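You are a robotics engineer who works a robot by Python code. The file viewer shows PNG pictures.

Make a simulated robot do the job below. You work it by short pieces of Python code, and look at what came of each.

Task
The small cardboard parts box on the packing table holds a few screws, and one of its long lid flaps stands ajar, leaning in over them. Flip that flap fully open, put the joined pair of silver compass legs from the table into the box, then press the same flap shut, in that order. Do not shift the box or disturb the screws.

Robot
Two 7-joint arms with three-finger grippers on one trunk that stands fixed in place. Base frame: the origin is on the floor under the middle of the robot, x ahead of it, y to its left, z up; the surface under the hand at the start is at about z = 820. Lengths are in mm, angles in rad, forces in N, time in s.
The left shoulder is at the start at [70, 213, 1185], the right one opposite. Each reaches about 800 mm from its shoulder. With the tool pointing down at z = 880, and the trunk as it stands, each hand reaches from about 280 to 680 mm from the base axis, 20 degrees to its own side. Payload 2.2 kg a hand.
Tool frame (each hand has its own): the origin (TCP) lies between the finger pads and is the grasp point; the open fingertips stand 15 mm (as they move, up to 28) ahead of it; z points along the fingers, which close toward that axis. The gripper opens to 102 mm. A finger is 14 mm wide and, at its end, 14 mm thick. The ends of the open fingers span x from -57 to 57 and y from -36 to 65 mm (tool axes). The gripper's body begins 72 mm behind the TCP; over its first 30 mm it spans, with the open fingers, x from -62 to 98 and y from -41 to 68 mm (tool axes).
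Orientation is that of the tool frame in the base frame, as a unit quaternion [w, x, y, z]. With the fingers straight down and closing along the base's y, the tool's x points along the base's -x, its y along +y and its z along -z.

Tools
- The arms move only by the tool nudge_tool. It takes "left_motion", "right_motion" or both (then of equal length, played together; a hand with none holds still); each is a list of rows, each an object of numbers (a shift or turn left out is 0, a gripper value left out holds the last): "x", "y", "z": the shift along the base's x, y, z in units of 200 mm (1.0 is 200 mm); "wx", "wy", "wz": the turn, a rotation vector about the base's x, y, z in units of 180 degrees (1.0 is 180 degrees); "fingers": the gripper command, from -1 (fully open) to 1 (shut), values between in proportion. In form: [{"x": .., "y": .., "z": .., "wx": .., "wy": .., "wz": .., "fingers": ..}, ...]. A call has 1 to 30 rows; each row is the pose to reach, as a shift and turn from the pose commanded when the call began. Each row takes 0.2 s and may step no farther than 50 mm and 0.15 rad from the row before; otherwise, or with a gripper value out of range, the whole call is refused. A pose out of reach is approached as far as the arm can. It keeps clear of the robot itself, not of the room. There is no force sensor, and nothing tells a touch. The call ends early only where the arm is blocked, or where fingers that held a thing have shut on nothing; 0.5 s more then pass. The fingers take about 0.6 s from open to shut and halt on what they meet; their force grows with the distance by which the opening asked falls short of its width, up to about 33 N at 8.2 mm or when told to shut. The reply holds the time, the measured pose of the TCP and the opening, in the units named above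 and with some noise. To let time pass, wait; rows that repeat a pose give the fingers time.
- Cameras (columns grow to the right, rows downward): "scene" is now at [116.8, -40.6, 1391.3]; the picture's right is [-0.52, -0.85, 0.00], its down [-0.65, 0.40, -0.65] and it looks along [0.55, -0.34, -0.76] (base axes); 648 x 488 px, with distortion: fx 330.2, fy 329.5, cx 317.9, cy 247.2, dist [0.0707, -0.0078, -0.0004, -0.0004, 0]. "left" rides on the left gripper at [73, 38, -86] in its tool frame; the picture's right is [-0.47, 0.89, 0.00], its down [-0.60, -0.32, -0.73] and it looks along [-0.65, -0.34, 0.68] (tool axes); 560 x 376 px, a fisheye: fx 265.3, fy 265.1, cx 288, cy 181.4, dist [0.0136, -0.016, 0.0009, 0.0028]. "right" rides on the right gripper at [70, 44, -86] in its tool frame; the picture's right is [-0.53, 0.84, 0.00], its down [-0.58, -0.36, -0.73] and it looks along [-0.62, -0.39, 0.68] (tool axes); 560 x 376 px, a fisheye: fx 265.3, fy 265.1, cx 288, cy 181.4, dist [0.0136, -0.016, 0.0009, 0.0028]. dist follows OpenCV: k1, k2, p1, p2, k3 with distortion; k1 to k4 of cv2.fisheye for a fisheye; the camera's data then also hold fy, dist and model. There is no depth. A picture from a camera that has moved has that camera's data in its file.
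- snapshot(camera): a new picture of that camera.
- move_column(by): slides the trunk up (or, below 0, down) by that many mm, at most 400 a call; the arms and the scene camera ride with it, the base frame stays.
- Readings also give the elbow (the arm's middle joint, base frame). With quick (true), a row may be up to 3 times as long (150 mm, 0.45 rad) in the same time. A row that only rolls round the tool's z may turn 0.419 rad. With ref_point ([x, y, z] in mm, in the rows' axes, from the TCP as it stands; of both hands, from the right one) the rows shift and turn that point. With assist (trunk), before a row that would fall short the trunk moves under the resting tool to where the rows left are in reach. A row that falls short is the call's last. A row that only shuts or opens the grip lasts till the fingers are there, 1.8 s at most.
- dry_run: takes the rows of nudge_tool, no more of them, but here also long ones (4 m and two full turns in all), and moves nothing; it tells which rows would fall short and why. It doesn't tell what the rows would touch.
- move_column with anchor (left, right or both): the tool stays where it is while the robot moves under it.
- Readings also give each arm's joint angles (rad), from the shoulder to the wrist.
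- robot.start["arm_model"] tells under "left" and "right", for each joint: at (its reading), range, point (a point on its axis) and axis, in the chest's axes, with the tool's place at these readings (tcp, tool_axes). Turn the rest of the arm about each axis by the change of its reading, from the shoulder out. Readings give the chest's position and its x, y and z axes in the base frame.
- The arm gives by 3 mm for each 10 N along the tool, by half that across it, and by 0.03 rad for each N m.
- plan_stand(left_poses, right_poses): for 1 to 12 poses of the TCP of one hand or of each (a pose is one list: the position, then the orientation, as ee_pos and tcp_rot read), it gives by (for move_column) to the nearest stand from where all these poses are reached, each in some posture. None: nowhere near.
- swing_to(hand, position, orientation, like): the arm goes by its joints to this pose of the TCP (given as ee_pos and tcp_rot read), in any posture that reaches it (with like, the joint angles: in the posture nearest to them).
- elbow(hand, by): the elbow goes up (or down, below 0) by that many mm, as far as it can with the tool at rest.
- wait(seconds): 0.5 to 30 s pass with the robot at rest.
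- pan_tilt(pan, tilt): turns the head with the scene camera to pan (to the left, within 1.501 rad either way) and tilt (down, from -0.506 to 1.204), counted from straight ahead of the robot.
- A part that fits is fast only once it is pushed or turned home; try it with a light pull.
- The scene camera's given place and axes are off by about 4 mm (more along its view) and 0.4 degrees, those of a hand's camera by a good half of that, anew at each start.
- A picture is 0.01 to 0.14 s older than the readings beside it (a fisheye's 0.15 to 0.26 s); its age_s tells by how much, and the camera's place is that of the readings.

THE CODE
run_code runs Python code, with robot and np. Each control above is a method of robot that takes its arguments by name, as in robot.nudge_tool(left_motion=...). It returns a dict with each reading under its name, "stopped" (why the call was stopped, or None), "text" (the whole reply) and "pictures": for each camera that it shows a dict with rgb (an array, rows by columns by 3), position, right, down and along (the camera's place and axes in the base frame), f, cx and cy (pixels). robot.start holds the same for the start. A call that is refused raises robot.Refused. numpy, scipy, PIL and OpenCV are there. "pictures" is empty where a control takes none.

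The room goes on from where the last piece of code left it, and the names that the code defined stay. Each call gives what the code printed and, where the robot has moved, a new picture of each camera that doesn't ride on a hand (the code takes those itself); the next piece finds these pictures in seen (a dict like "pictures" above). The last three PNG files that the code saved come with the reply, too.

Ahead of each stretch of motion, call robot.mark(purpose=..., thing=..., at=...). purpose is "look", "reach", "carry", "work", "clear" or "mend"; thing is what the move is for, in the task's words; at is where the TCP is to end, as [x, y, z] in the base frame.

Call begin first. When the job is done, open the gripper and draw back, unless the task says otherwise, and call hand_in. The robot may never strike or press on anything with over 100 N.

Request:
begin()

```text
The code runs in /workdir/runs/start0.
clock: 0.0
left_ee_pos: [492.6, 131.5, 1218.8]
left_tcp_rot: [0.0, -0.001, 1.0, 0.0]
left_width: 100.1
left_joint angles: [2.162, 0.454, -1.672, 1.302, 2.049, -1.859, 0.894]
left_elbow: [305.2, 323.0, 1342.5]
right_ee_pos: [464.5, -344.2, 1181.0]
right_tcp_rot: [0.0, 0.0, 1.0, 0.0]
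right_width: 99.7
right_joint angles: [2.04, 1.0, -1.539, 1.494, -1.333, 2.011, -2.59]
right_elbow: [234.3, -448.6, 1271.2]
trunk travel left (down, up): [-722.0, 218.0]
chest position: [-0.9, 1.5, 1184.2]
chest axes: [[1.0, -0.0002, 0.0], [0.0002, 1.0, 0.0], [0.0, 0.0, 1.0]]
head pan, tilt: [-0.546, 0.867]
at 0 s; pictures: scene
```

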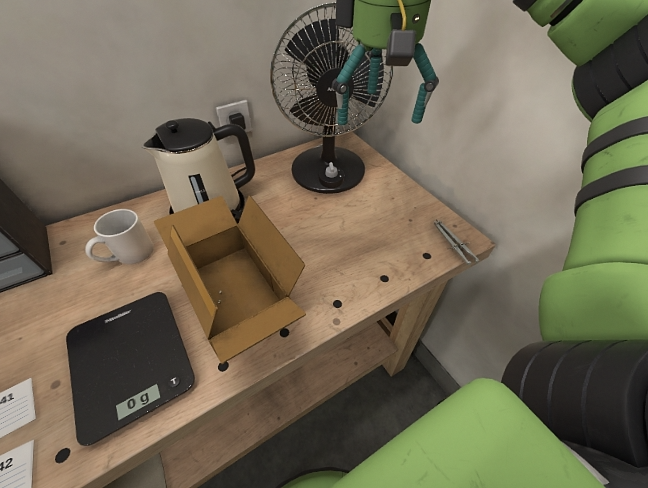

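```python
import numpy as np, cv2
from PIL import Image
print(robot.start.keys())
for k,v in robot.start.items():
    if k not in('pictures',): print(k, v)
P={}
for c in ['scene','left','right']:
    r=robot.snapshot(camera=c)
    p=r['pictures'][c]; P[c]=p
    print(c,{k:v for k,v in p.items() if k!='rgb'})
    Image.fromarray(p['rgb']).resize((p['rgb'].shape[1]*2,p['rgb'].shape[0]*2),Image.LANCZOS).save(c+'0.png')
```

```text
dict_keys(['stopped', 'text', 'clock', 'left_ee_pos', 'left_tcp_rot', 'left_width', 'left_joint angles', 'left_elbow', 'right_ee_pos', 'right_tcp_rot', 'right_width', 'right_joint angles', 'right_elbow', 'trunk travel left (down, up)', 'chest position', 'chest axes', 'head pan, tilt', 'pictures', 'arm_model'])
stopped None
text clock: 0.0
left_ee_pos: [492.6, 131.5, 1218.8]
left_tcp_rot: [0.0, -0.001, 1.0, 0.0]
left_width: 100.1
left_joint angles: [2.162, 0.454, -1.672, 1.302, 2.049, -1.859, 0.894]
left_elbow: [305.2, 323.0, 1342.5]
right_ee_pos: [464.5, -344.2, 1181.0]
right_tcp_rot: [0.0, 0.0, 1.0, 0.0]
right_width: 99.7
right_joint angles: [2.04, 1.0, -1.539, 1.494, -1.333, 2.011, -2.59]
right_elbow: [234.3, -448.6, 1271.2]
trunk travel left (down, up): [-722.0, 218.0]
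chest position: [-0.9, 1.5, 1184.2]
chest axes: [[1.0, -0.0002, 0.0], [0.0002, 1.0, 0.0], [0.0, 0.0, 1.0]]
head pan, tilt: [-0.546, 0.867]
clock 0.0
left_ee_pos [492.6, 131.5, 1218.8]
left_tcp_rot [0.0, -0.001, 1.0, 0.0]
left_width 100.1
left_joint angles [2.162, 0.454, -1.672, 1.302, 2.049, -1.859, 0.894]
left_elbow [305.2, 323.0, 1342.5]
right_ee_pos [464.5, -344.2, 1181.0]
right_tcp_rot [0.0, 0.0, 1.0, 0.0]
right_width 99.7
right_joint angles [2.04, 1.0, -1.539, 1.494, -1.333, 2.011, -2.59]
right_elbow [234.3, -448.6, 1271.2]
trunk travel left (down, up) [-722.0, 218.0]
chest position [-0.9, 1.5, 1184.2]
chest axes [[1.0, -0.0002, 0.0], [0.0002, 1.0, 0.0], [0.0, 0.0, 1.0]]
head pan, tilt [-0.546, 0.867]
arm_model {'left': {'at': [2.16159, 0.45309, -1.67255, 1.30236, 2.04832, -1.85965, 0.89378], 'range': [[-1.15192, 2.96706], [-0.40143, 2.56563], [-2.56563, 2.56563], [0.03491, 2.51327], [-2.86234, 2.86234], [-2.00713, 2.00713], [-3.00197, 3.00197]], 'point': [[70.0, 146.2, 0.0], [70.0, 213.3, 0.0], [137.6, 252.9, 45.3], [307.2, 319.6, 155.6], [378.3, 272.1, 193.7], [492.1, 130.8, 247.7], [492.2, 130.8, 192.7]], 'axis': [[0.0, -1.0, 0.0], [-0.5571, 0.0, 0.8305], [-0.7467, -0.4378, -0.5008], [0.5173, 0.0913, -0.8509], [-0.6013, 0.7463, -0.2855], [-0.7786, -0.6275, -0.0005], [-0.0008, 0.0002, 1.0]], 'slides': [False, False, False, False, False, False, False], 'tcp': [492.3, 130.7, 34.2], 'tool_axes': [[-1.0, -0.0014, -0.0008], [-0.0014, 1.0, -0.0002], [0.0008, -0.0002, -1.0]]}, 'right': {'at': [2.03959, 0.99972, -1.53955, 1.49435, -1.33396, 2.00992, -2.58955], 'range': [[-1.15192, 2.96706], [-0.40143, 2.56563], [-2.56563, 2.56563], [0.03491, 2.51327], [-2.86234, 2.86234], [-2.00713, 2.00713], [-3.00197, 3.00197]], 'point': [[70.0, -146.2, 0.0], [70.0, -213.3, 0.0], [113.6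, -289.4, 22.1], [236.6, -451.5, 85.4], [317.4, -434.5, 129.4], [463.3, -344.7, 209.9], [463.4, -344.7, 154.9]], 'axis': [[0.0, -1.0, 0.0], [0.4518, 0.0, -0.8921], [0.4822, -0.8413, 0.2442], [-0.4751, -0.0169, 0.8798], [0.7707, 0.4745, 0.4253], [-0.5242, 0.8516, -0.0001], [0.0002, 0.0, -1.0]], 'slides': [False, False, False, False, False, False, False], 'tcp': [463.4, -344.7, -3.6], 'tool_axes': [[-1.0, 0.0003, -0.0002], [0.0003, 1.0, 0.0], [0.0002, 0.0, -1.0]]}}
scene {'position': array([ 116.8,  -40.6, 1391.3]), 'right': array([-0.5199, -0.8542,  0.    ]), 'down': array([-0.6511,  0.3963, -0.6473]), 'along': array([ 0.5529, -0.3365, -0.7622]), 'f': 330.2, 'cx': 317.9, 'cy': 247.2, 'fy': 329.5, 'dist': array([ 0.0707, -0.0078, -0.0004, -0.0004,  0.    ]), 'model': 'radial', 'age_s': 0.108}
left {'position': array([ 419.8,  169.9, 1303.3]), 'right': array([0.4638, 0.886 , 0.001 ]), 'down': array([ 0.6028, -0.3164,  0.7324]), 'along': array([ 0.6492, -0.339 , -0.6809]), 'f': 265.3, 'cx': 288.0, 'cy': 181.4, 'fy': 265.1, 'dist': array([ 0.0136, -0.016 ,  0.0009,  0.0028]), 'model': 'fisheye', 'age_s': 0.177}
right {'position': array([ 393. , -299.6, 1265.7]), 'right': array([5.350e-01, 8.448e-01, 4.000e-04]), 'down': array([ 0.5766, -0.3655,  0.7308]), 'along': array([ 0.6176, -0.3908, -0.6826]), 'f': 265.3, 'cx': 288.0, 'cy': 181.4, 'fy': 265.1, 'dist': array([ 0.0136, -0.016 ,  0.0009,  0.0028]), 'model': 'fisheye', 'age_s': 0.241}
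at 0 s; pictures: scene0.png, left0.png, right0.png
```

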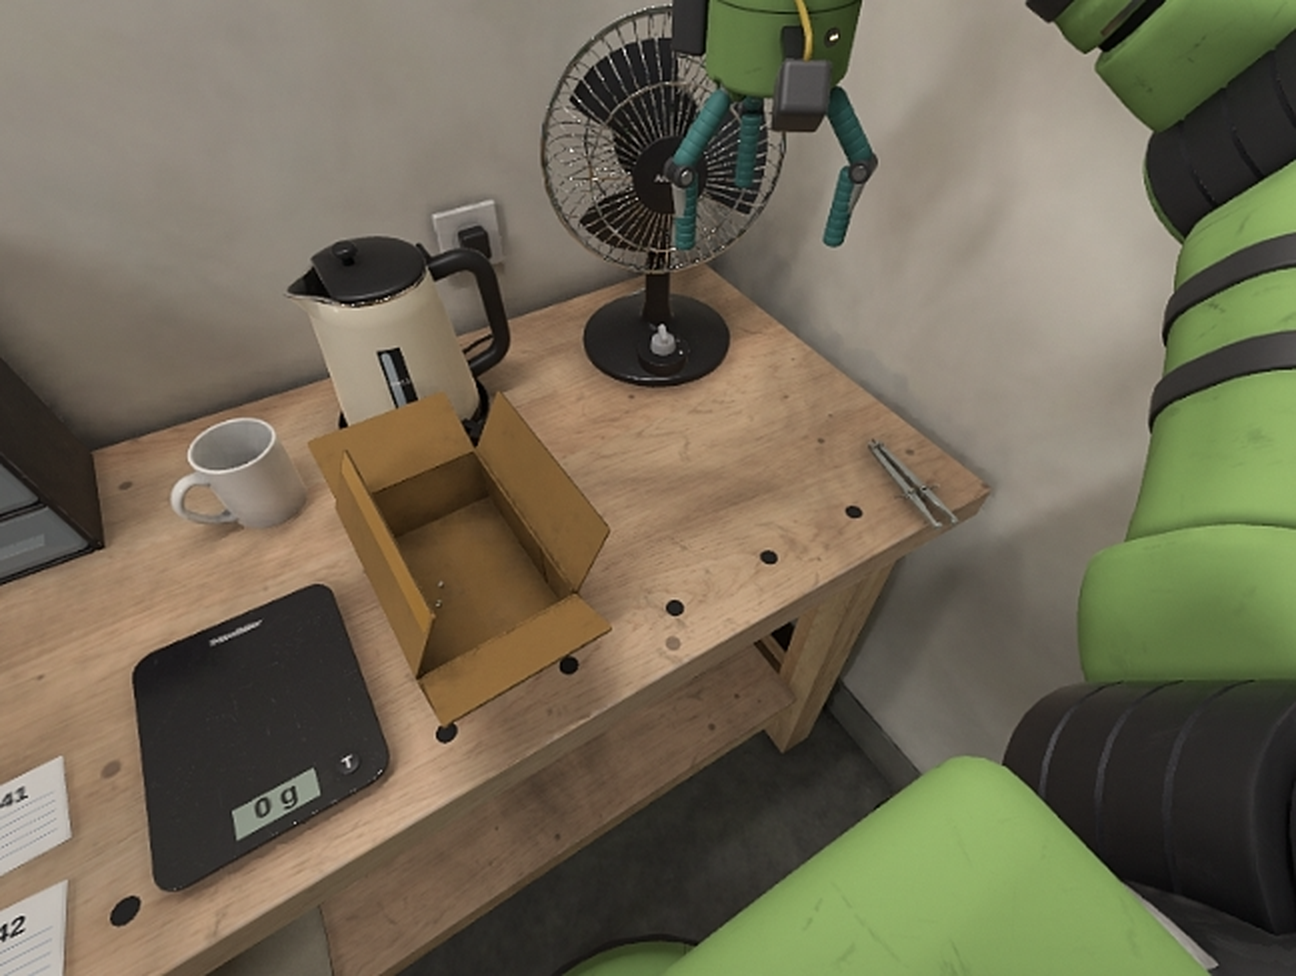

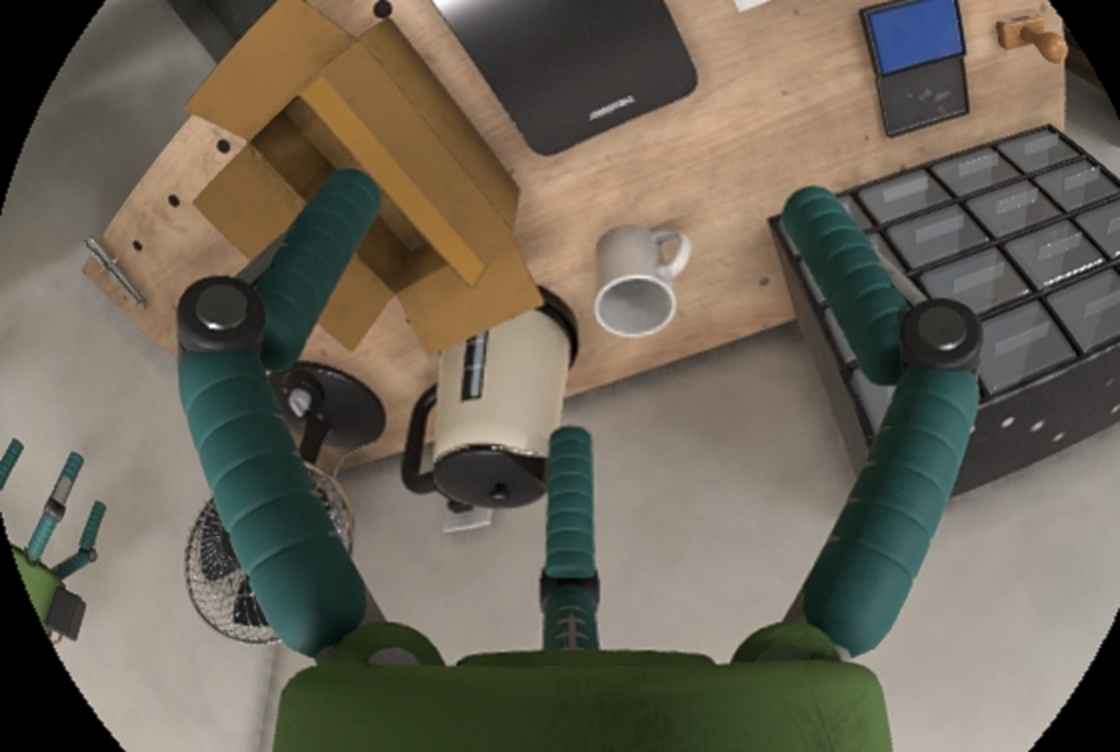

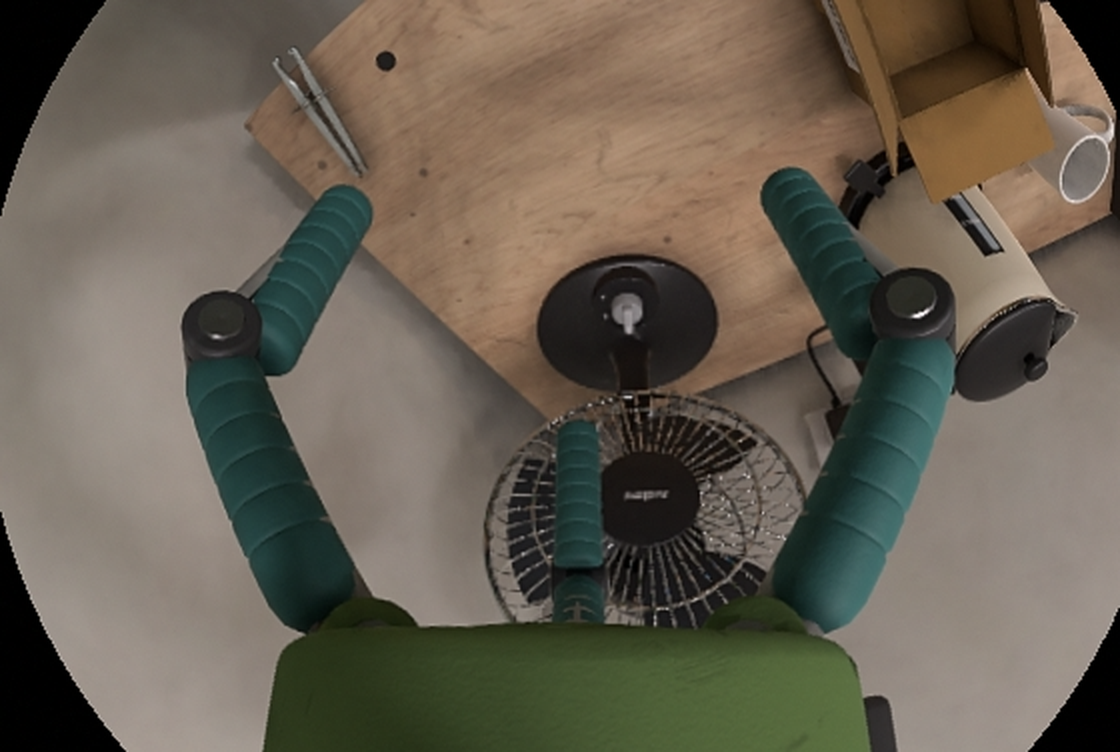

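```python
def ray(p,u,v):
    K=np.array([[p['f'],0,p['cx']],[0,p['fy'],p['cy']],[0,0,1.]])
    pt=np.array([[[u,v]]],float)
    if p['model']=='fisheye': x,y=cv2.fisheye.undistortPoints(pt,K,np.array(p['dist'],float))[0,0]
    else: x,y=cv2.undistortPoints(pt,K,np.array(p['dist'],float))[0,0]
    d=x*np.array(p['right'])+y*np.array(p['down'])+np.array(p['along'])
    return np.array(p['position'],float),d/np.linalg.norm(d)
def onz(p,u,v,z):
    o,d=ray(p,u,v); return o+d*(z-o[2])/d[2]
def proj(p,X):
    X=np.atleast_2d(np.array(X,float))-p['position']
    C=np.stack([X@p['right'],X@p['down'],X@p['along']],1)
    K=np.array([[p['f'],0,p['cx']],[0,p['fy'],p['cy']],[0,0,1.]])
    if p['model']=='fisheye':
        r=np.hypot(C[:,0],C[:,1]); th=np.arctan2(r,C[:,2]); k=p['dist']
        td=th*(1+k[0]*th**2+k[1]*th**4+k[2]*th**6+k[3]*th**8)
        return np.stack([p['f']*td*C[:,0]/r+p['cx'],p['fy']*td*C[:,1]/r+p['cy']],1)
    return cv2.projectPoints(C,np.zeros(3),np.zeros(3),K,np.array(p['dist'],float))[0][:,0]
def tri(obs):
    A=np.zeros((3,3));b=np.zeros(3);R=[]
    for p,u,v in obs:
        o,d=ray(p,u,v);M=np.eye(3)-np.outer(d,d);A+=M;b+=M@o;R.append((o,M))
    X=np.linalg.solve(A,b)
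    return X.round(1),[round(float(np.linalg.norm(M@(X-o))),1) for o,M in R]
from PIL import ImageDraw
def crop(p,box,s,name,grid=10,lines=None,pts=None,gain=1.0):
    x0,y0,x1,y1=box
    a=np.clip(p['rgb'].astype(float)*gain,0,255).astype(np.uint8)
    im=Image.fromarray(a).crop(box).resize(((x1-x0)*s,(y1-y0)*s),Image.BICUBIC)
    d=ImageDraw.Draw(im)
    T=lambda u,v:((u-x0+.5)*s,(v-y0+.5)*s)
    for u in range((x0//grid+1)*grid,x1,grid):
        X=T(u,0)[0]; d.line([X,0,X,8],fill='yellow'); d.text((X-8,9),str(u),fill='yellow')
    for v in range((y0//grid+1)*grid,y1,grid):
        Y=T(0,v)[1]; d.line([0,Y,8,Y],fill='yellow'); d.text((10,Y-5),str(v),fill='yellow')
    for u in range((x0//grid+1)*grid,x1,grid):
        for v in range((y0//grid+1)*grid,y1,grid):
            X,Y=T(u,v); d.point([(X,Y),(X+1,Y),(X,Y+1),(X+1,Y+1)],fill='cyan')
    for L in lines or []:
        L=np.array(L,float); Q=np.concatenate([np.linspace(L[i],L[i+1],8) for i in range(len(L)-1)])
        d.line([T(*q) for q in proj(p,Q)],fill=(255,0,0),width=1)
    for X in pts if pts is not None else []:
        u,v=T(*proj(p,X)[0]); d.ellipse([u-3,v-3,u+3,v+3],outline=(0,255,0))
    im.save(name)
crop(P['scene'],(145,185,315,370),6,'a.png',gain=1.3)
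crop(P['left'],(85,0,285,185),6,'b.png',gain=1.3)
crop(P['right'],(400,0,545,115),8,'c.png',gain=1.3)
```

```text
at 0 s; pictures: a.png, b.png, c.png
```

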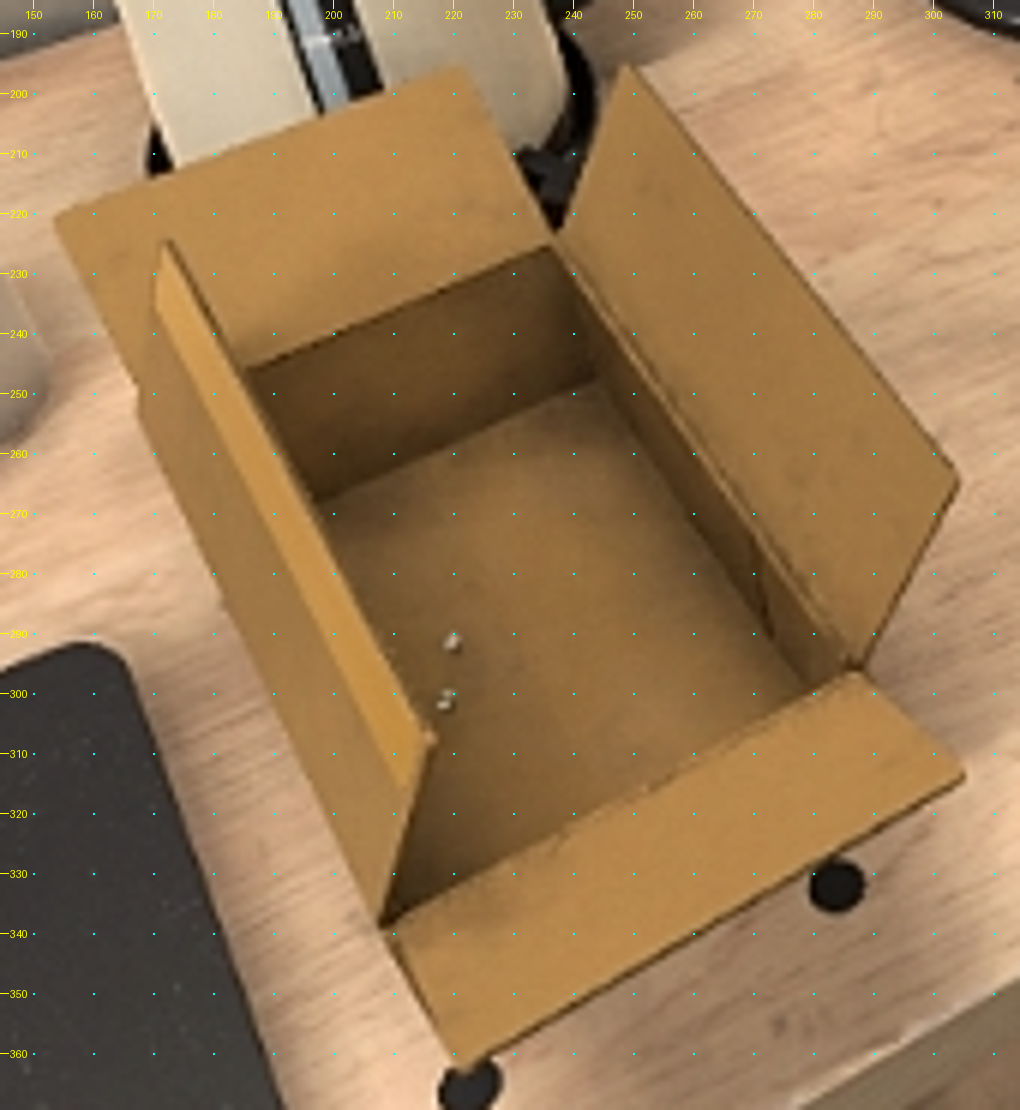

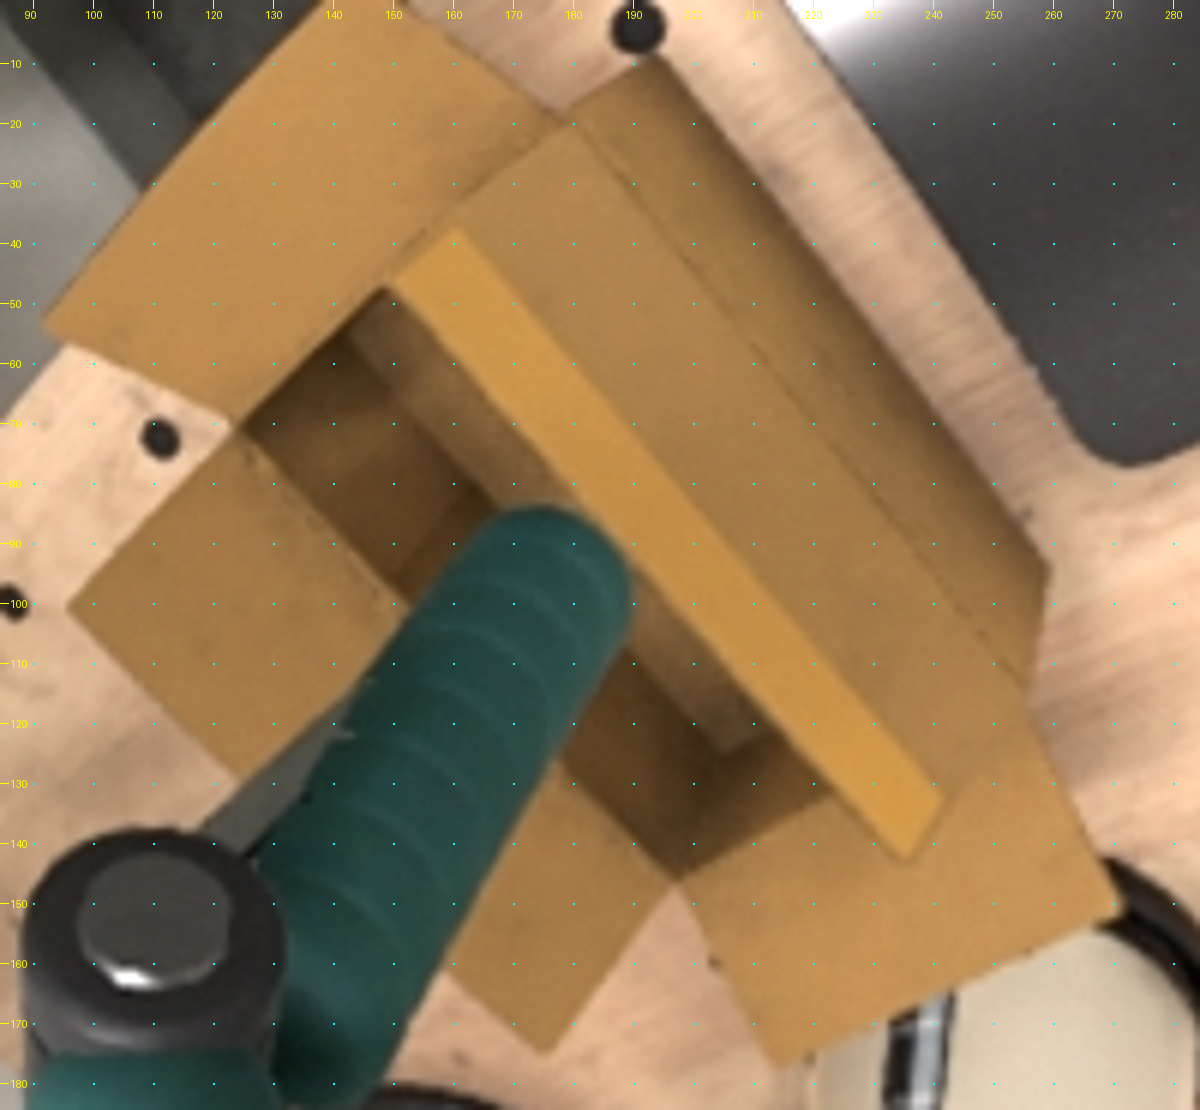

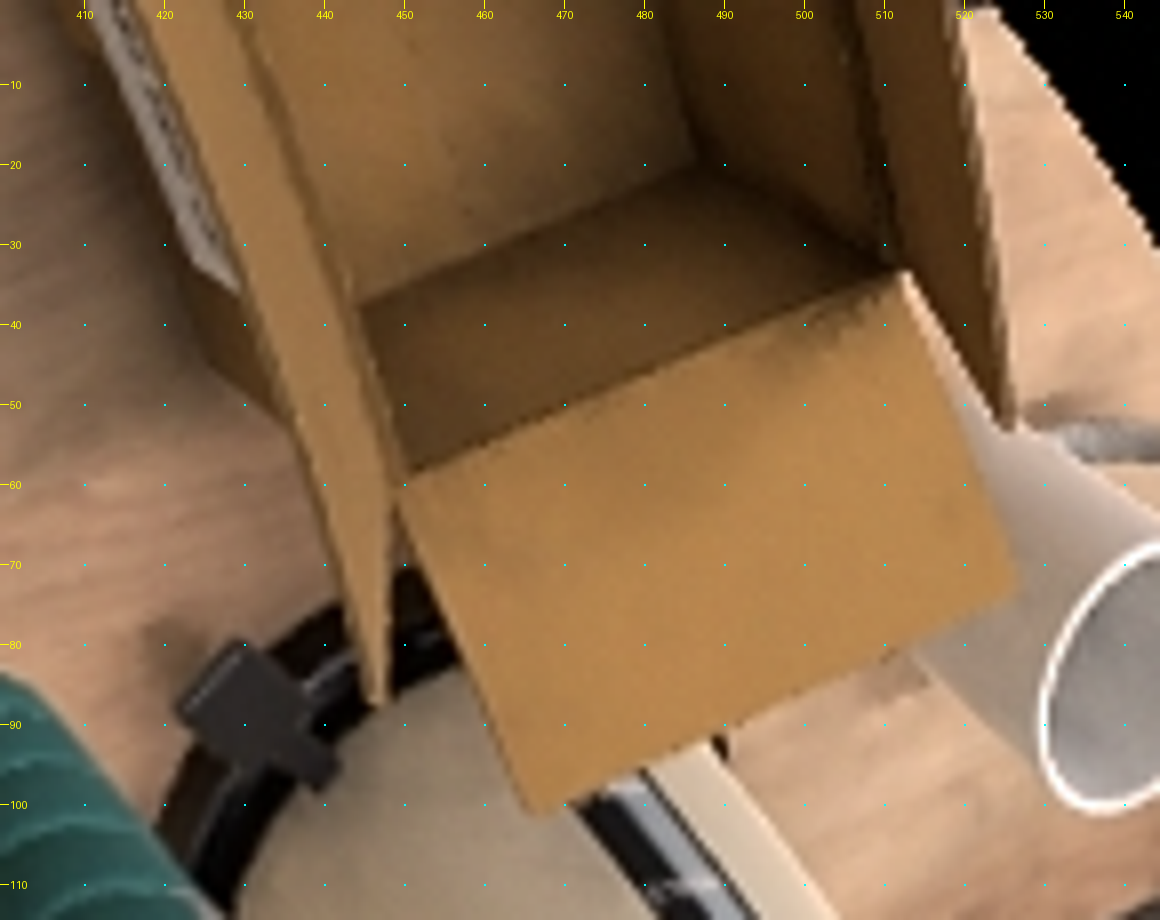

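```python
S,L,R_=P['scene'],P['left'],P['right']
pts={
'flap far tip':[(S,172,224),(L,235.5,143),(R_,525,53)],
'flap near tip':[(S,216.5,307),(L,149.5,46)],
'hinge near':[(S,208,338.5),(L,179,19.5)],
'hinge far':[(S,167,251),(L,256,116),(R_,512,33)],
'rim far right':[(S,237,224),(L,197,146),(R_,449,60)],
'rim near right':[(S,287.5,296),(L,123.5,70.5)],
'rflap far tip':[(S,249,195),(L,175,175),(R_,446.5,88)],
'rflap near tip':[(S,304.5,264.5),(L,95.5,100.5)],
'farflap L':[(S,153.5,221),(L,272,151.5),(R_,527,73)],
'farflap R':[(S,221,195),(L,214,177.5),(R_,466,101.5)],
'nearflap R':[(S,305,313.5),(L,91,54)],
'floor far right':[(S,244,247.5),(L,205.5,125)],
'hole1':[(S,222.7,365.5),(L,191,4)],
'hole':[(S,337,303.5),(L,111,72.5)],
}
for k,v in pts.items(): print(k,*tri(v))
print('bottom near left',onz(L,194,8.5,820),'far left',onz(L,259.5,94,820))
print('floor far left', onz(R_,487,19.5,823))
print('screws',onz(S,219.7,291.5,826),onz(S,218.5,301.5,826))
crop(S,(420,205,500,280),12,'a.png',gain=1.2)
crop(R_,(115,10,205,100),11,'b.png',gain=1.3)
crop(L,(30,105,90,165),14,'c.png',gain=1.2)
```

```text
flap far tip [620.9 -34.6 958.7] [4.5, 2.3, 2.6]
flap near tip [412.2 -44.2 956.2] [1.4, 1.4]
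hinge near [407.6 -13.1 891.6] [0.7, 0.7]
hinge far [624.5  -4.5 893.1] [2.8, 3.0, 2.0]
rim far right [ 625.  -148.   894.7] [4.3, 2.4, 2.5]
rim near right [ 411.8 -158.1  893.2] [2.3, 2.3]
rflap far tip [ 625.6 -187.6  957.9] [5.0, 3.2, 2.4]
rflap near tip [ 414.  -196.1  957.5] [3.1, 3.1]
farflap L [686.8  -4.9 926.6] [6.6, 4.5, 3.2]
farflap R [ 690.8 -146.1  927.8] [5.1, 3.6, 2.1]
nearflap R [ 347.4 -158.1  930.6] [2.5, 2.5]
floor far right [ 630.3 -153.8  808.7] [2.8, 2.8]
hole1 [394.4 -13.6 806.8] [0.6, 0.6]
hole [ 392.5 -254.   811.9] [2.6, 2.6]
bottom near left [405.86817661  -9.61097096 820.        ] far left [622.27812373  -0.91676511 820.        ]
floor far left [619.74559459  -7.56768501 823.        ]
screws [529.43409501 -61.56977545 826.        ] [508.62156174 -51.47180965 826.        ]
at 0 s; pictures: a.png, b.png, c.png
```

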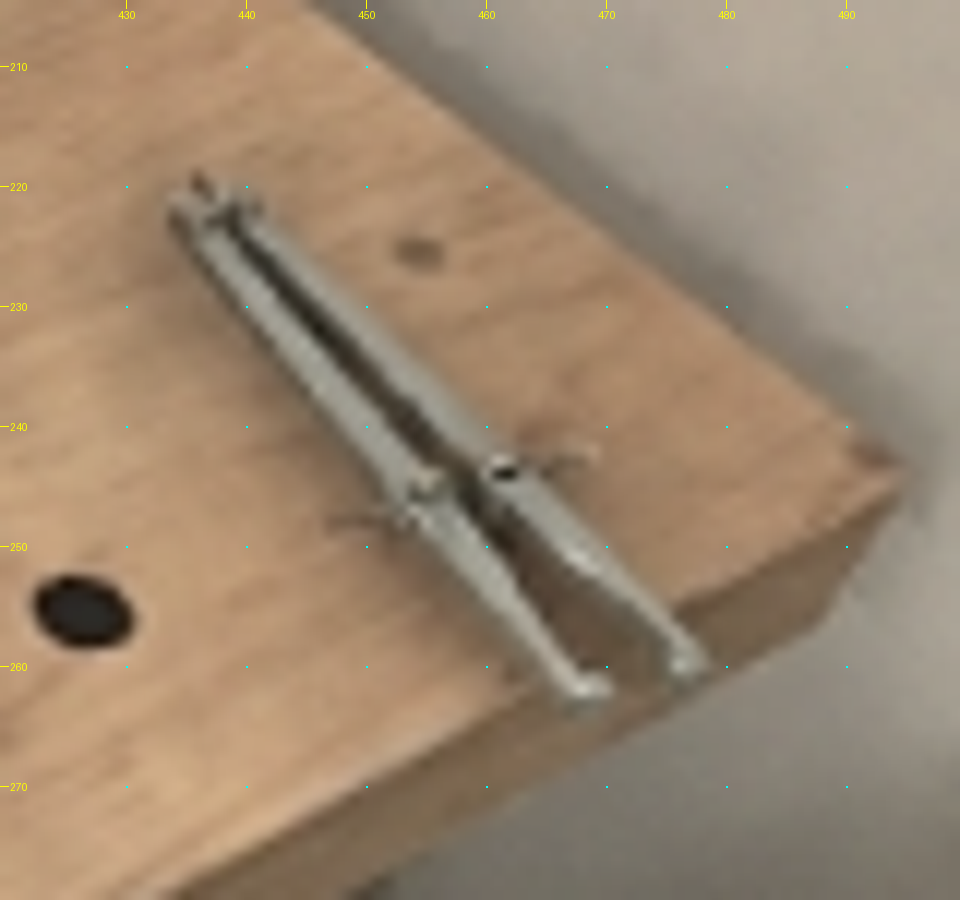

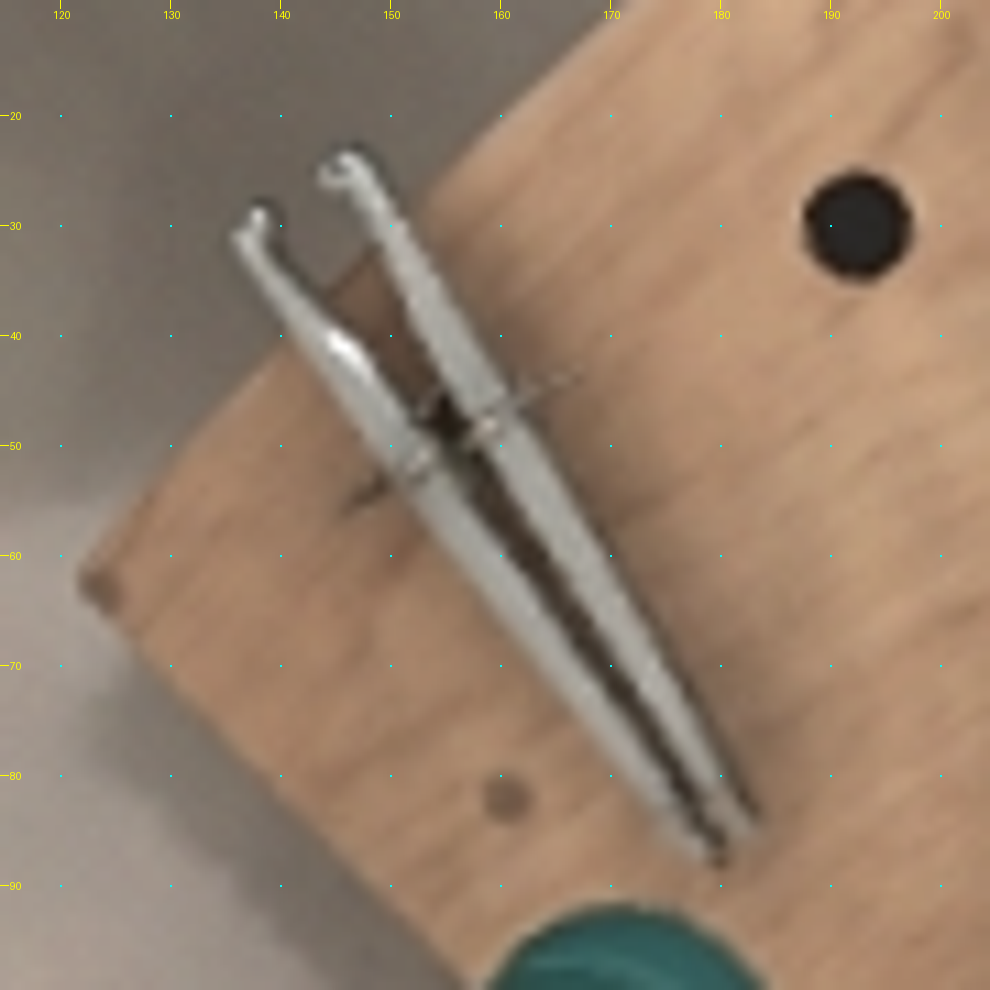

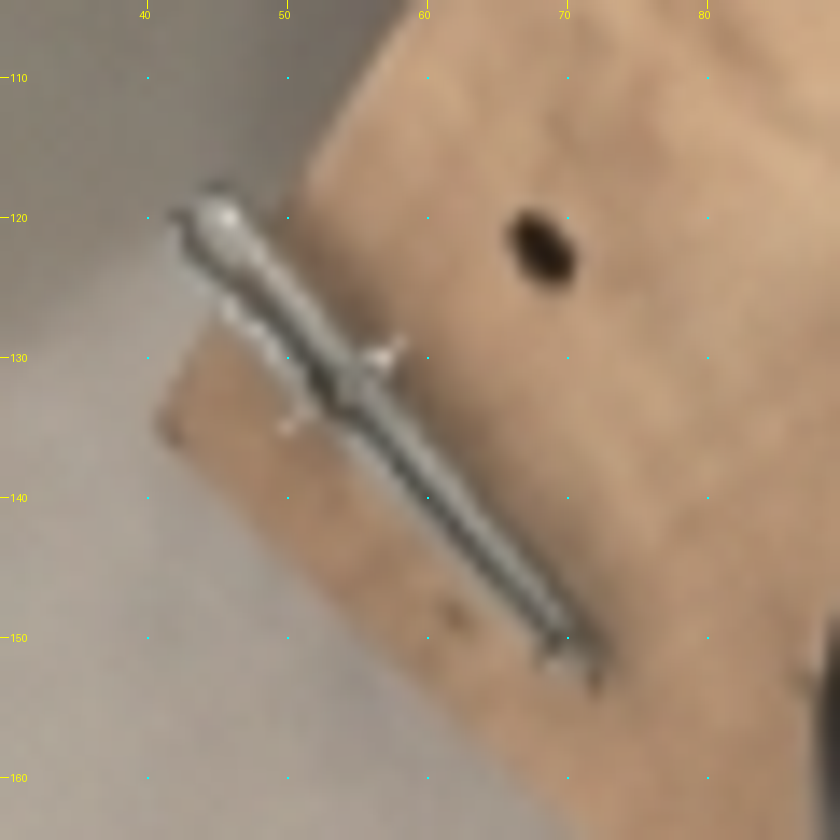

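```python
def blob(p,u,v,r=8):
    g=p['rgb'].astype(float).mean(2); u0,v0=int(round(u)),int(round(v))
    a=max(v0-r,0); w=g[a:v0+r+1,u0-r:u0+r+1]
    bg=np.percentile(w,80); mn=w.min()
    m=np.clip((bg-w)/(bg-mn)-0.3,0,0.5)
    yy,xx=np.mgrid[a:v0+r+1,u0-r:u0+r+1]
    return (p,float((m*xx).sum()/m.sum()),float((m*yy).sum()/m.sum()))
tb={
'h5':[blob(S,427,255.5),blob(L,68,122.5,6),blob(R_,192.5,30)],
'h4':[blob(S,384,278),blob(L,86.5,100,6)],
'h3':[blob(S,337,303.5),blob(L,111,72.5,6)],
'h1':[(S,222.7,365.7),(L,191,4.2)],
'knot':[(S,454.5,225.5),(R_,160.5,82.2),(L,62,148.8)],
'corner':[(S,495.5,244),(R_,121.3,62),(L,40.3,135.5)],
'knot2':[blob(S,410,220,4),blob(R_,211.5,86,4)],
'knot3':[blob(S,315.5,198,3),blob(R_,333.5,119.5,4)],
}
for k,v in tb.items(): print(k,[(round(a[1],1),round(a[2],1)) for a in v],*tri(v))
cp={'hinge end':[(S,436,220),(R_,181,87),(L,71,153)],
'leg L end':[(S,467.5,262),(R_,146.5,24),(L,45.5,119.5)],
'leg R end':[(S,477.5,260),(R_,136.5,30.5)],
'wheel':[(S,458,245),(R_,155.5,49.5)],
'pivL':[(S,454.5,245.5),(R_,159,48)],
'pivR':[(S,461.5,243.5),(R_,152.5,51.5)],
}
for k,v in cp.items(): print(k,*tri(v))
from scipy.optimize import least_squares
from scipy.spatial.transform import Rotation as Rot
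def adj(p,d):
    q=dict(p); M=Rot.from_rotvec(d[3:6]).as_matrix()
    q['position']=np.array(p['position'])+d[:3]
    for k in('right','down','along'): q[k]=M@np.array(p[k])
    return q
allp={**{k:v for k,v in pts.items() if not k.startswith('hole')},**tb,**cp}
cams=[S,L,R_]; names=list(allp)
def ci(p): return [i for i,c in enumerate(cams) if c is p][0]
def res(x):
    cs=[adj(c,x[6*i:6*i+6]) for i,c in enumerate(cams)]; r=[]
    for i,(a,b) in enumerate([(4,.007),(2.5,.005),(2.5,.005)]):
        r+=list(x[6*i:6*i+3]/a)+list(x[6*i+3:6*i+6]/b)
    zt=x[18]; X=x[19:].reshape(-1,3)
    for n,Xn in zip(names,X):
        for p,u,v in allp[n]: r+=list((proj(cs[ci(p)],Xn)[0]-[u,v])/0.5)
        if n in tb: r.append((Xn[2]-zt)/0.5)
    return np.array(r)
x0=np.concatenate([np.zeros(18),[815],np.concatenate([tri(allp[n])[0] for n in names])])
sol=least_squares(res,x0,loss='soft_l1',x_scale='jac')
x=sol.x; np.set_printoptions(suppress=True,precision=4)
print(x[:18].reshape(3,6),x[18],np.sqrt(np.mean(sol.fun**2)))
C=np.linalg.inv(sol.jac.T@sol.jac); print('sd z',np.sqrt(C[18,18]))
W=dict(zip(names,x[19:].reshape(-1,3)))
for n in names: print(n,W[n].round(1))
S1,L1,R1=[adj(c,x[6*i:6*i+6]) for i,c in enumerate(cams)]
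camcorr=x[:18].reshape(3,6).copy()
```

```text
h5 [(426.5, 255.6), (68.3, 122.4), (192.5, 30.1)] [ 393.  -494.   812.8] [3.9, 3.7, 0.8]
h4 [(384.0, 278.3), (86.5, 99.9)] [ 392.8 -374.2  812.1] [3.4, 3.4]
h3 [(337.0, 303.5), (111.4, 72.7)] [ 393.4 -254.7  810.2] [2.8, 2.8]
h1 [(222.7, 365.7), (191, 4.2)] [394.5 -13.7 806.4] [0.9, 0.9]
knot [(454.5, 225.5), (160.5, 82.2), (62, 148.8)] [ 428.3 -617.1  813.3] [4.6, 0.3, 4.6]
corner [(495.5, 244), (121.3, 62), (40.3, 135.5)] [ 338.9 -651.2  813.4] [5.3, 0.5, 5.7]
knot2 [(410.0, 219.9), (211.3, 85.9)] [ 503.3 -547.1  798.7] [0.1, 0.1]
knot3 [(315.8, 196.6), (333.0, 120.2)] [ 697.9 -385.   807.2] [2.8, 2.8]
hinge end [ 460.9 -585.4  821.3] [4.9, 1.8, 4.1]
leg L end [ 328.2 -544.   827.8] [4.2, 1.0, 5.1]
leg R end [ 320.7 -571.8  818.2] [0.9, 0.9]
wheel [ 374.2 -571.6  815.4] [1.1, 1.1]
pivL [ 377.  -563.8  815.7] [1.2, 1.2]
pivR [ 372.5 -578.6  817.8] [0.3, 0.3]
[[-0.695   0.3783  7.8541  0.0019 -0.0014  0.0037]
 [ 0.4531 -0.6032 -1.0664  0.0035  0.0017 -0.0014]
 [-0.179   0.4462 -0.4172  0.0001 -0.0012  0.0005]] 813.8131583351245 0.5052188524836362
sd z 4.685538128883842
flap far tip [621.1 -32.8 961. ]
flap near tip [412.8 -40.8 961.3]
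hinge near [408.   -9.8 897.5]
hinge far [625.3  -2.6 894.8]
rim far right [ 625.4 -146.2  897. ]
rim near right [ 412.6 -154.9  897. ]
rflap far tip [ 626.3 -186.   959.8]
rflap near tip [ 415.  -193.4  960.4]
farflap L [686.8  -3.1 929. ]
farflap R [ 690.8 -144.3  930. ]
nearflap R [ 348.7 -155.6  933. ]
floor far right [ 627.1 -148.3  817.5]
h5 [ 394.  -492.6  813.8]
h4 [ 393.9 -372.   813.8]
h3 [ 394.1 -251.4  813.8]
h1 [394.5 -10.2 813.8]
knot [ 429.2 -615.8  813.9]
corner [ 339.5 -649.9  813.8]
knot2 [ 500.2 -538.1  813.8]
knot3 [ 696.8 -382.1  813.9]
hinge end [ 462.2 -584.   822. ]
leg L end [ 328.6 -542.1  829.6]
leg R end [ 322.3 -566.4  827.5]
wheel [ 374.8 -565.1  826.3]
pivL [ 377.5 -557.4  826.5]
pivR [ 373.1 -571.8  828.6]
at 0 s; pictures: none, as the robot has not moved
```

```python
def q2R(q): return Rot.from_quat([q[1],q[2],q[3],q[0]])
DOWN=q2R([0,0,1,0])
cmd={h:dict(p=np.array(robot.start[h+'_ee_pos'],float),R=DOWN,f=-1.0) for h in('left','right')}
def mkrows(h,poses):
    c=cmd[h]; rows=[]
    for p,Rr,f in poses:
        d=(np.array(p)-c['p'])/200; w=(Rr*c['R'].inv()).as_rotvec()/np.pi
        rows.append(dict(x=float(d[0]),y=float(d[1]),z=float(d[2]),wx=float(w[0]),wy=float(w[1]),wz=float(w[2]),fingers=float(np.clip(f,-1,1))))
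    return rows
def go(h,poses):
    global last
    r=robot.nudge_tool(**{h+'_motion':mkrows(h,poses)}); last=r
    cmd[h]=dict(p=np.array(poses[-1][0],float),R=poses[-1][1],f=poses[-1][2])
    print('stopped',r['stopped'],'t',r['clock'],'pos',r[h+'_ee_pos'],'cmd',cmd[h]['p'].round(1),'rot',r[h+'_tcp_rot'],'w',r[h+'_width'],'elbow',r[h+'_elbow'],'chest',r['chest position'])
    if r['stopped']: print(r['text'])
    return r
def dry(h,poses): print(robot.dry_run(**{h+'_motion':mkrows(h,poses)})['text'])
def ease(t): return t*t*(3-2*t)
def line(h,p,Rr=None,f=None,n=10,start=None,via=None):
    c=start or (cmd[h]['p'],cmd[h]['R'],cmd[h]['f'])
    Rr=c[1] if Rr is None else Rr; f=c[2] if f is None else f
    w=(Rr*c[1].inv()).as_rotvec(); out=[]
    for i in range(1,n+1):
        s=ease(i/n); B=[np.array(a,float) for a in [c[0]]+list(via or [])+[p]]
        while len(B)>1: B=[(1-s)*B[j]+s*B[j+1] for j in range(len(B)-1)]
        out.append((B[0],Rot.from_rotvec(w*s)*c[1],c[2]+(f-c[2])*min(1,i/(0.7*n))))
    return out
def snap(c):
    p=robot.snapshot(camera=c)['pictures'][c]
    return p
def avg(c,n=4):
    ps=[snap(c) for _ in range(n)]; q=dict(ps[0]); q['rgb']=np.mean([p['rgb'] for p in ps],0).round().astype(np.uint8)
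    for k in('position','right','down','along'): q[k]=np.mean([p[k] for p in ps],0)
    return adj(q,camcorr[0]) if c=='scene' else q
def full(p,name,s=2): Image.fromarray(p['rgb']).resize((p['rgb'].shape[1]*s,p['rgb'].shape[0]*s),Image.LANCZOS).save(name)
S0=avg('scene'); R0=avg('right')
print('wall base',onz(S1,415,360,0),onz(S1,445,392,0),'mug',onz(S1,116,222,910),'kettle',tri([(S1,173,125),(L1,250,246)]))
ps=line('left',[517,-68,1020],f=1,n=12,via=[[512,-50,1170]])
dry('left',ps)
robot.mark(purpose='reach',thing='ajar long lid flap',at=[517,-68,1020])
go('left',ps)
La=avg('left'); Sa=avg('scene'); Ra=avg('right')
full(La,'a.png'); crop(Sa,(110,120,320,370),5,'b.png',gain=1.3); full(Ra,'c.png')
```

```text
wall base [ 379.7389 -678.7788    0.    ] [ 223.6358 -692.5864    0.    ] mug [742.1542  61.5116 910.    ] kettle (array([ 797. , -113.2, 1044.7]), [0.8, 0.8])
every row is in reach
stopped None t 2.9 pos [517.0, -70.2, 1019.2] cmd [ 517.  -68. 1020.] rot [0.0, 0.0, 1.0, 0.001] w 0.0 elbow [361.1, 162.1, 1249.0] chest [-0.8, 1.5, 1184.1]
at 3 s; pictures: scene, a.png, b.png, c.png
```

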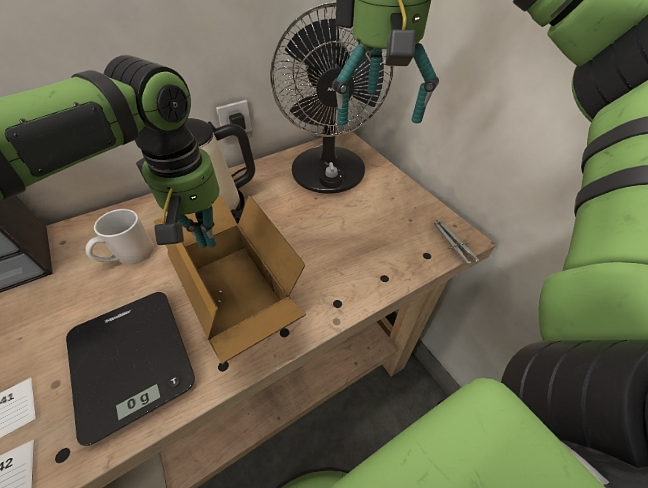

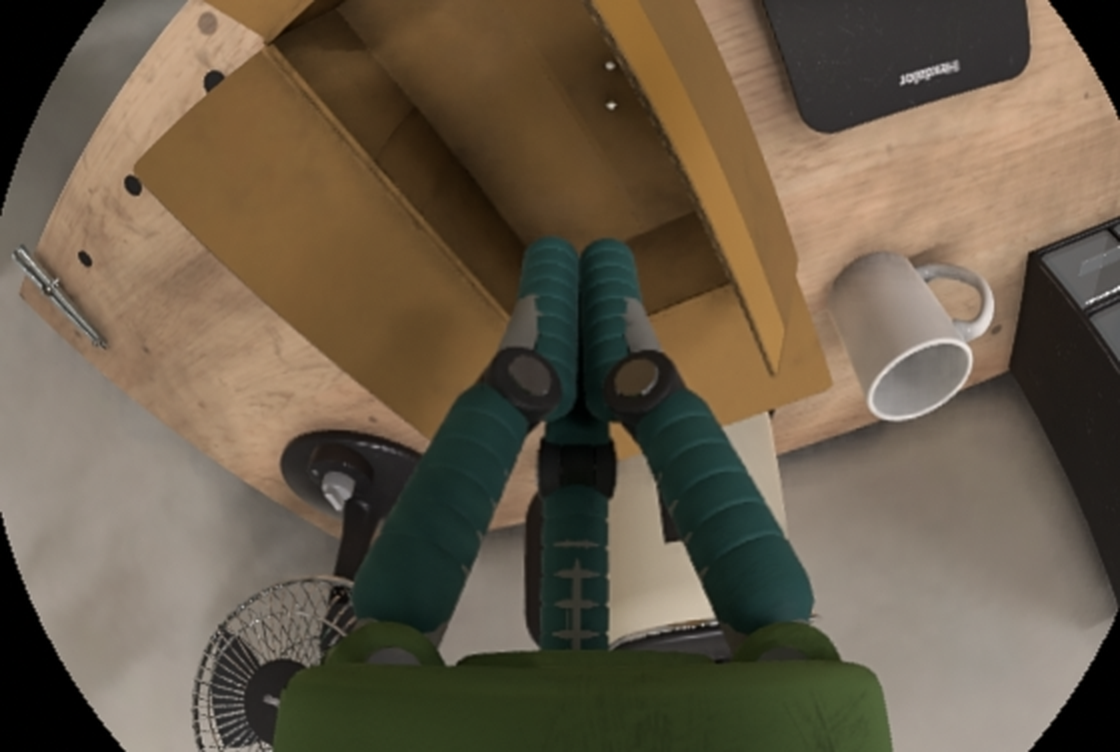

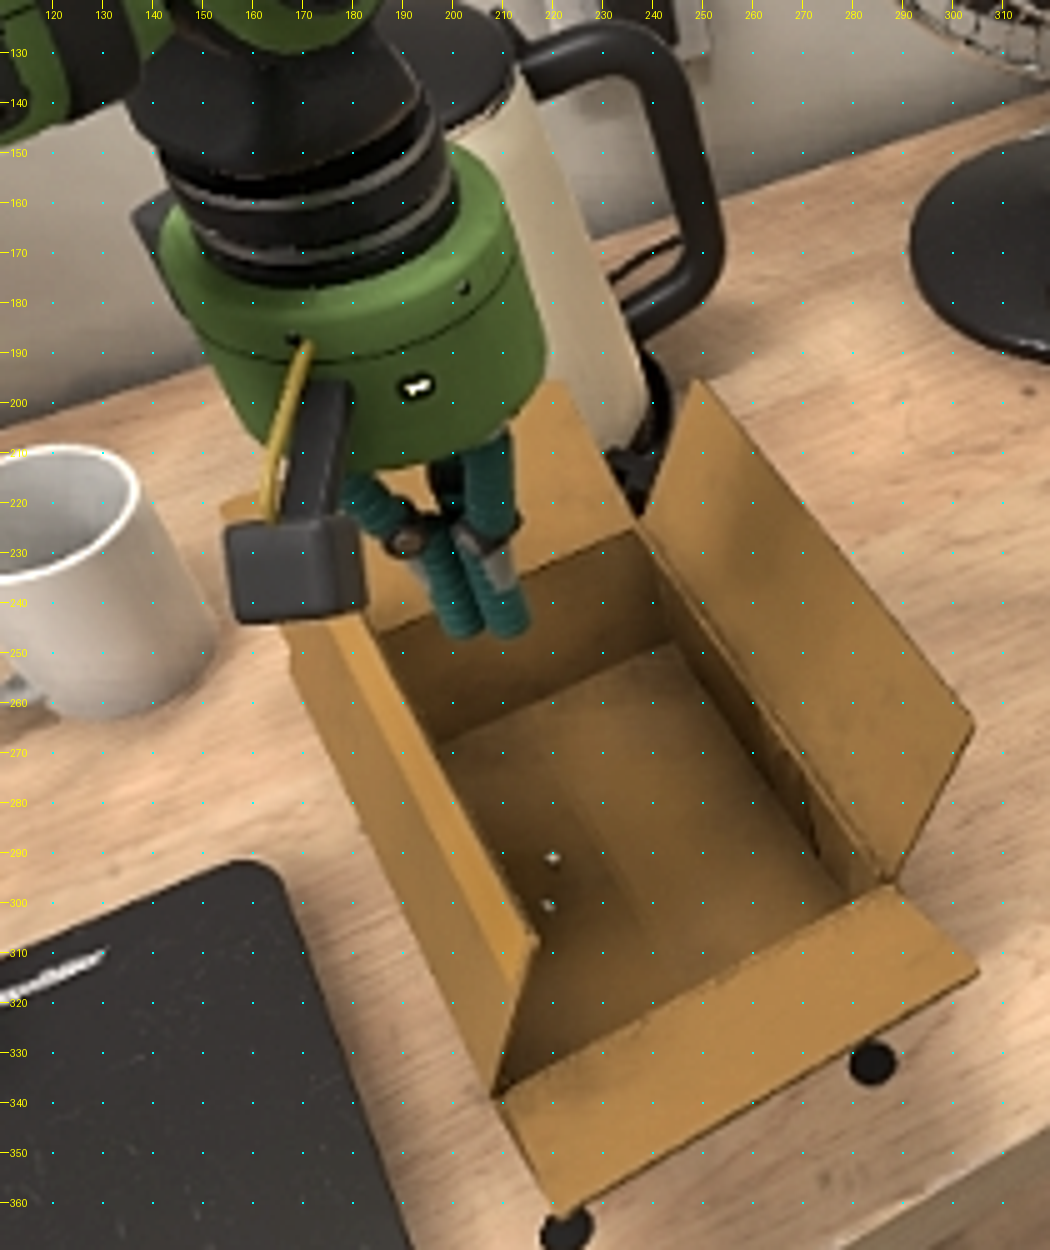

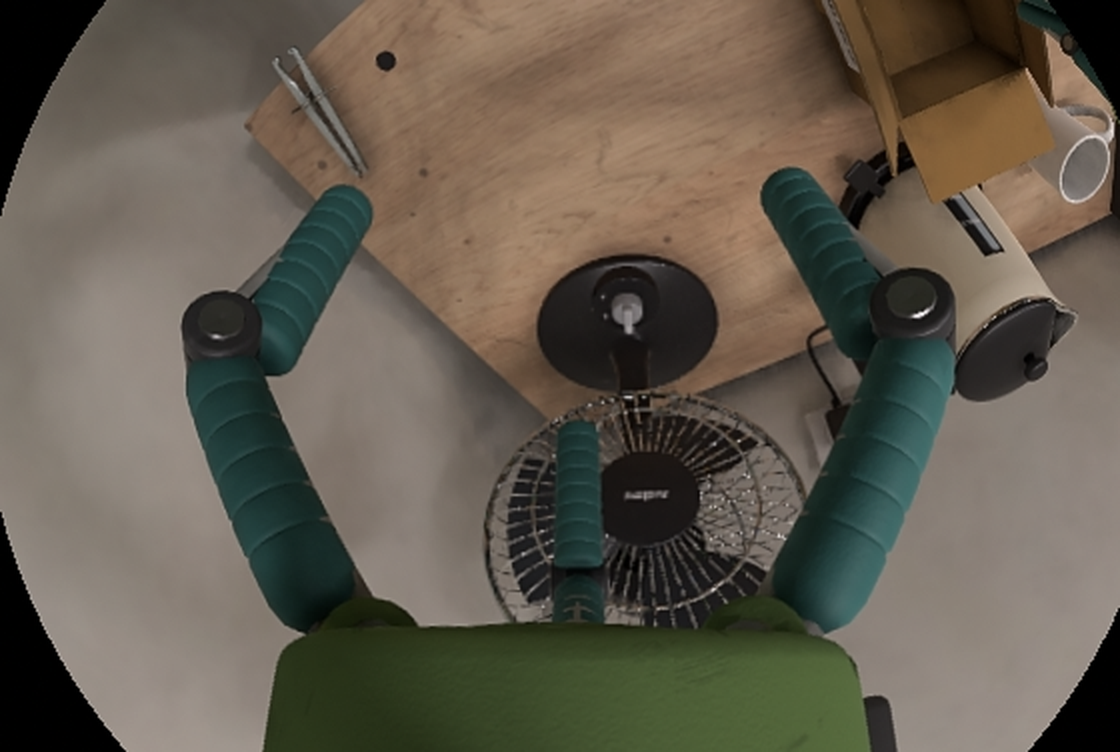

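```python
r=robot.snapshot(camera='left'); print(r['text'])
tcp=np.array(last['left_ee_pos'])
for dz in (15,20,24,28):
    X=tcp+[0,8.1,-dz]; print(dz,proj(La,X),proj(Sa,X),proj(Ra,X))
Hn,Hf=np.array([408.5,-10.5,897.]),np.array([624,-2.3,897.])
ax=(Hf-Hn)/np.linalg.norm(Hf-Hn); inw=np.array([ax[1],-ax[0],0]); up=np.array([0,0,1.]); Hm=(Hn+Hf)/2
def flap(a,Lf=72):
    d=Lf*(np.cos(np.radians(a))*inw+np.sin(np.radians(a))*up)
    return [Hn+2*ax,Hn+2*ax+d,Hf-2*ax+d,Hf-2*ax,Hn+2*ax]
rim=[Hn,Hf,Hf+144*inw,Hn+144*inw,Hn]
crop(La,(50,0,440,240),3,'a.png',grid=20,lines=[flap(64.5),rim],gain=1.4)
crop(Sa,(110,120,320,370),5,'b.png',lines=[flap(64.5),rim],pts=[tcp+[0,8.1,-d] for d in(0,20,28)],gain=1.3)
crop(La,(260,0,360,100),10,'c.png',gain=1.8)
print(tri([(Sa,219.7,291.2),(La,305.5,52)]),tri([(Sa,219,300.8),(La,305,32.5)]))
print(tri([(S1,172,224),(La,387.5,187.5),(R1,525,53)]))
```

```text
taken
15 [[300.6721 141.4226]] [[200.2481 238.2656]] [[523.7642  -0.817 ]]
20 [[300.2677 135.1418]] [[201.1115 240.3438]] [[521.0425  -1.9032]]
24 [[299.9576 130.3846]] [[201.7926 241.9847]] [[518.8994  -2.7458]]
28 [[299.6592 125.8505]] [[202.4655 243.6067]] [[516.7863  -3.5658]]
(array([540. , -59. , 820.9]), [0.3, 0.3]) (array([519.6, -49.8, 820. ]), [0.4, 0.4])
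(array([623. , -31.7, 960.9]), [1.3, 2.5, 1.2])
at 3 s; pictures: a.png, b.png, c.png
```

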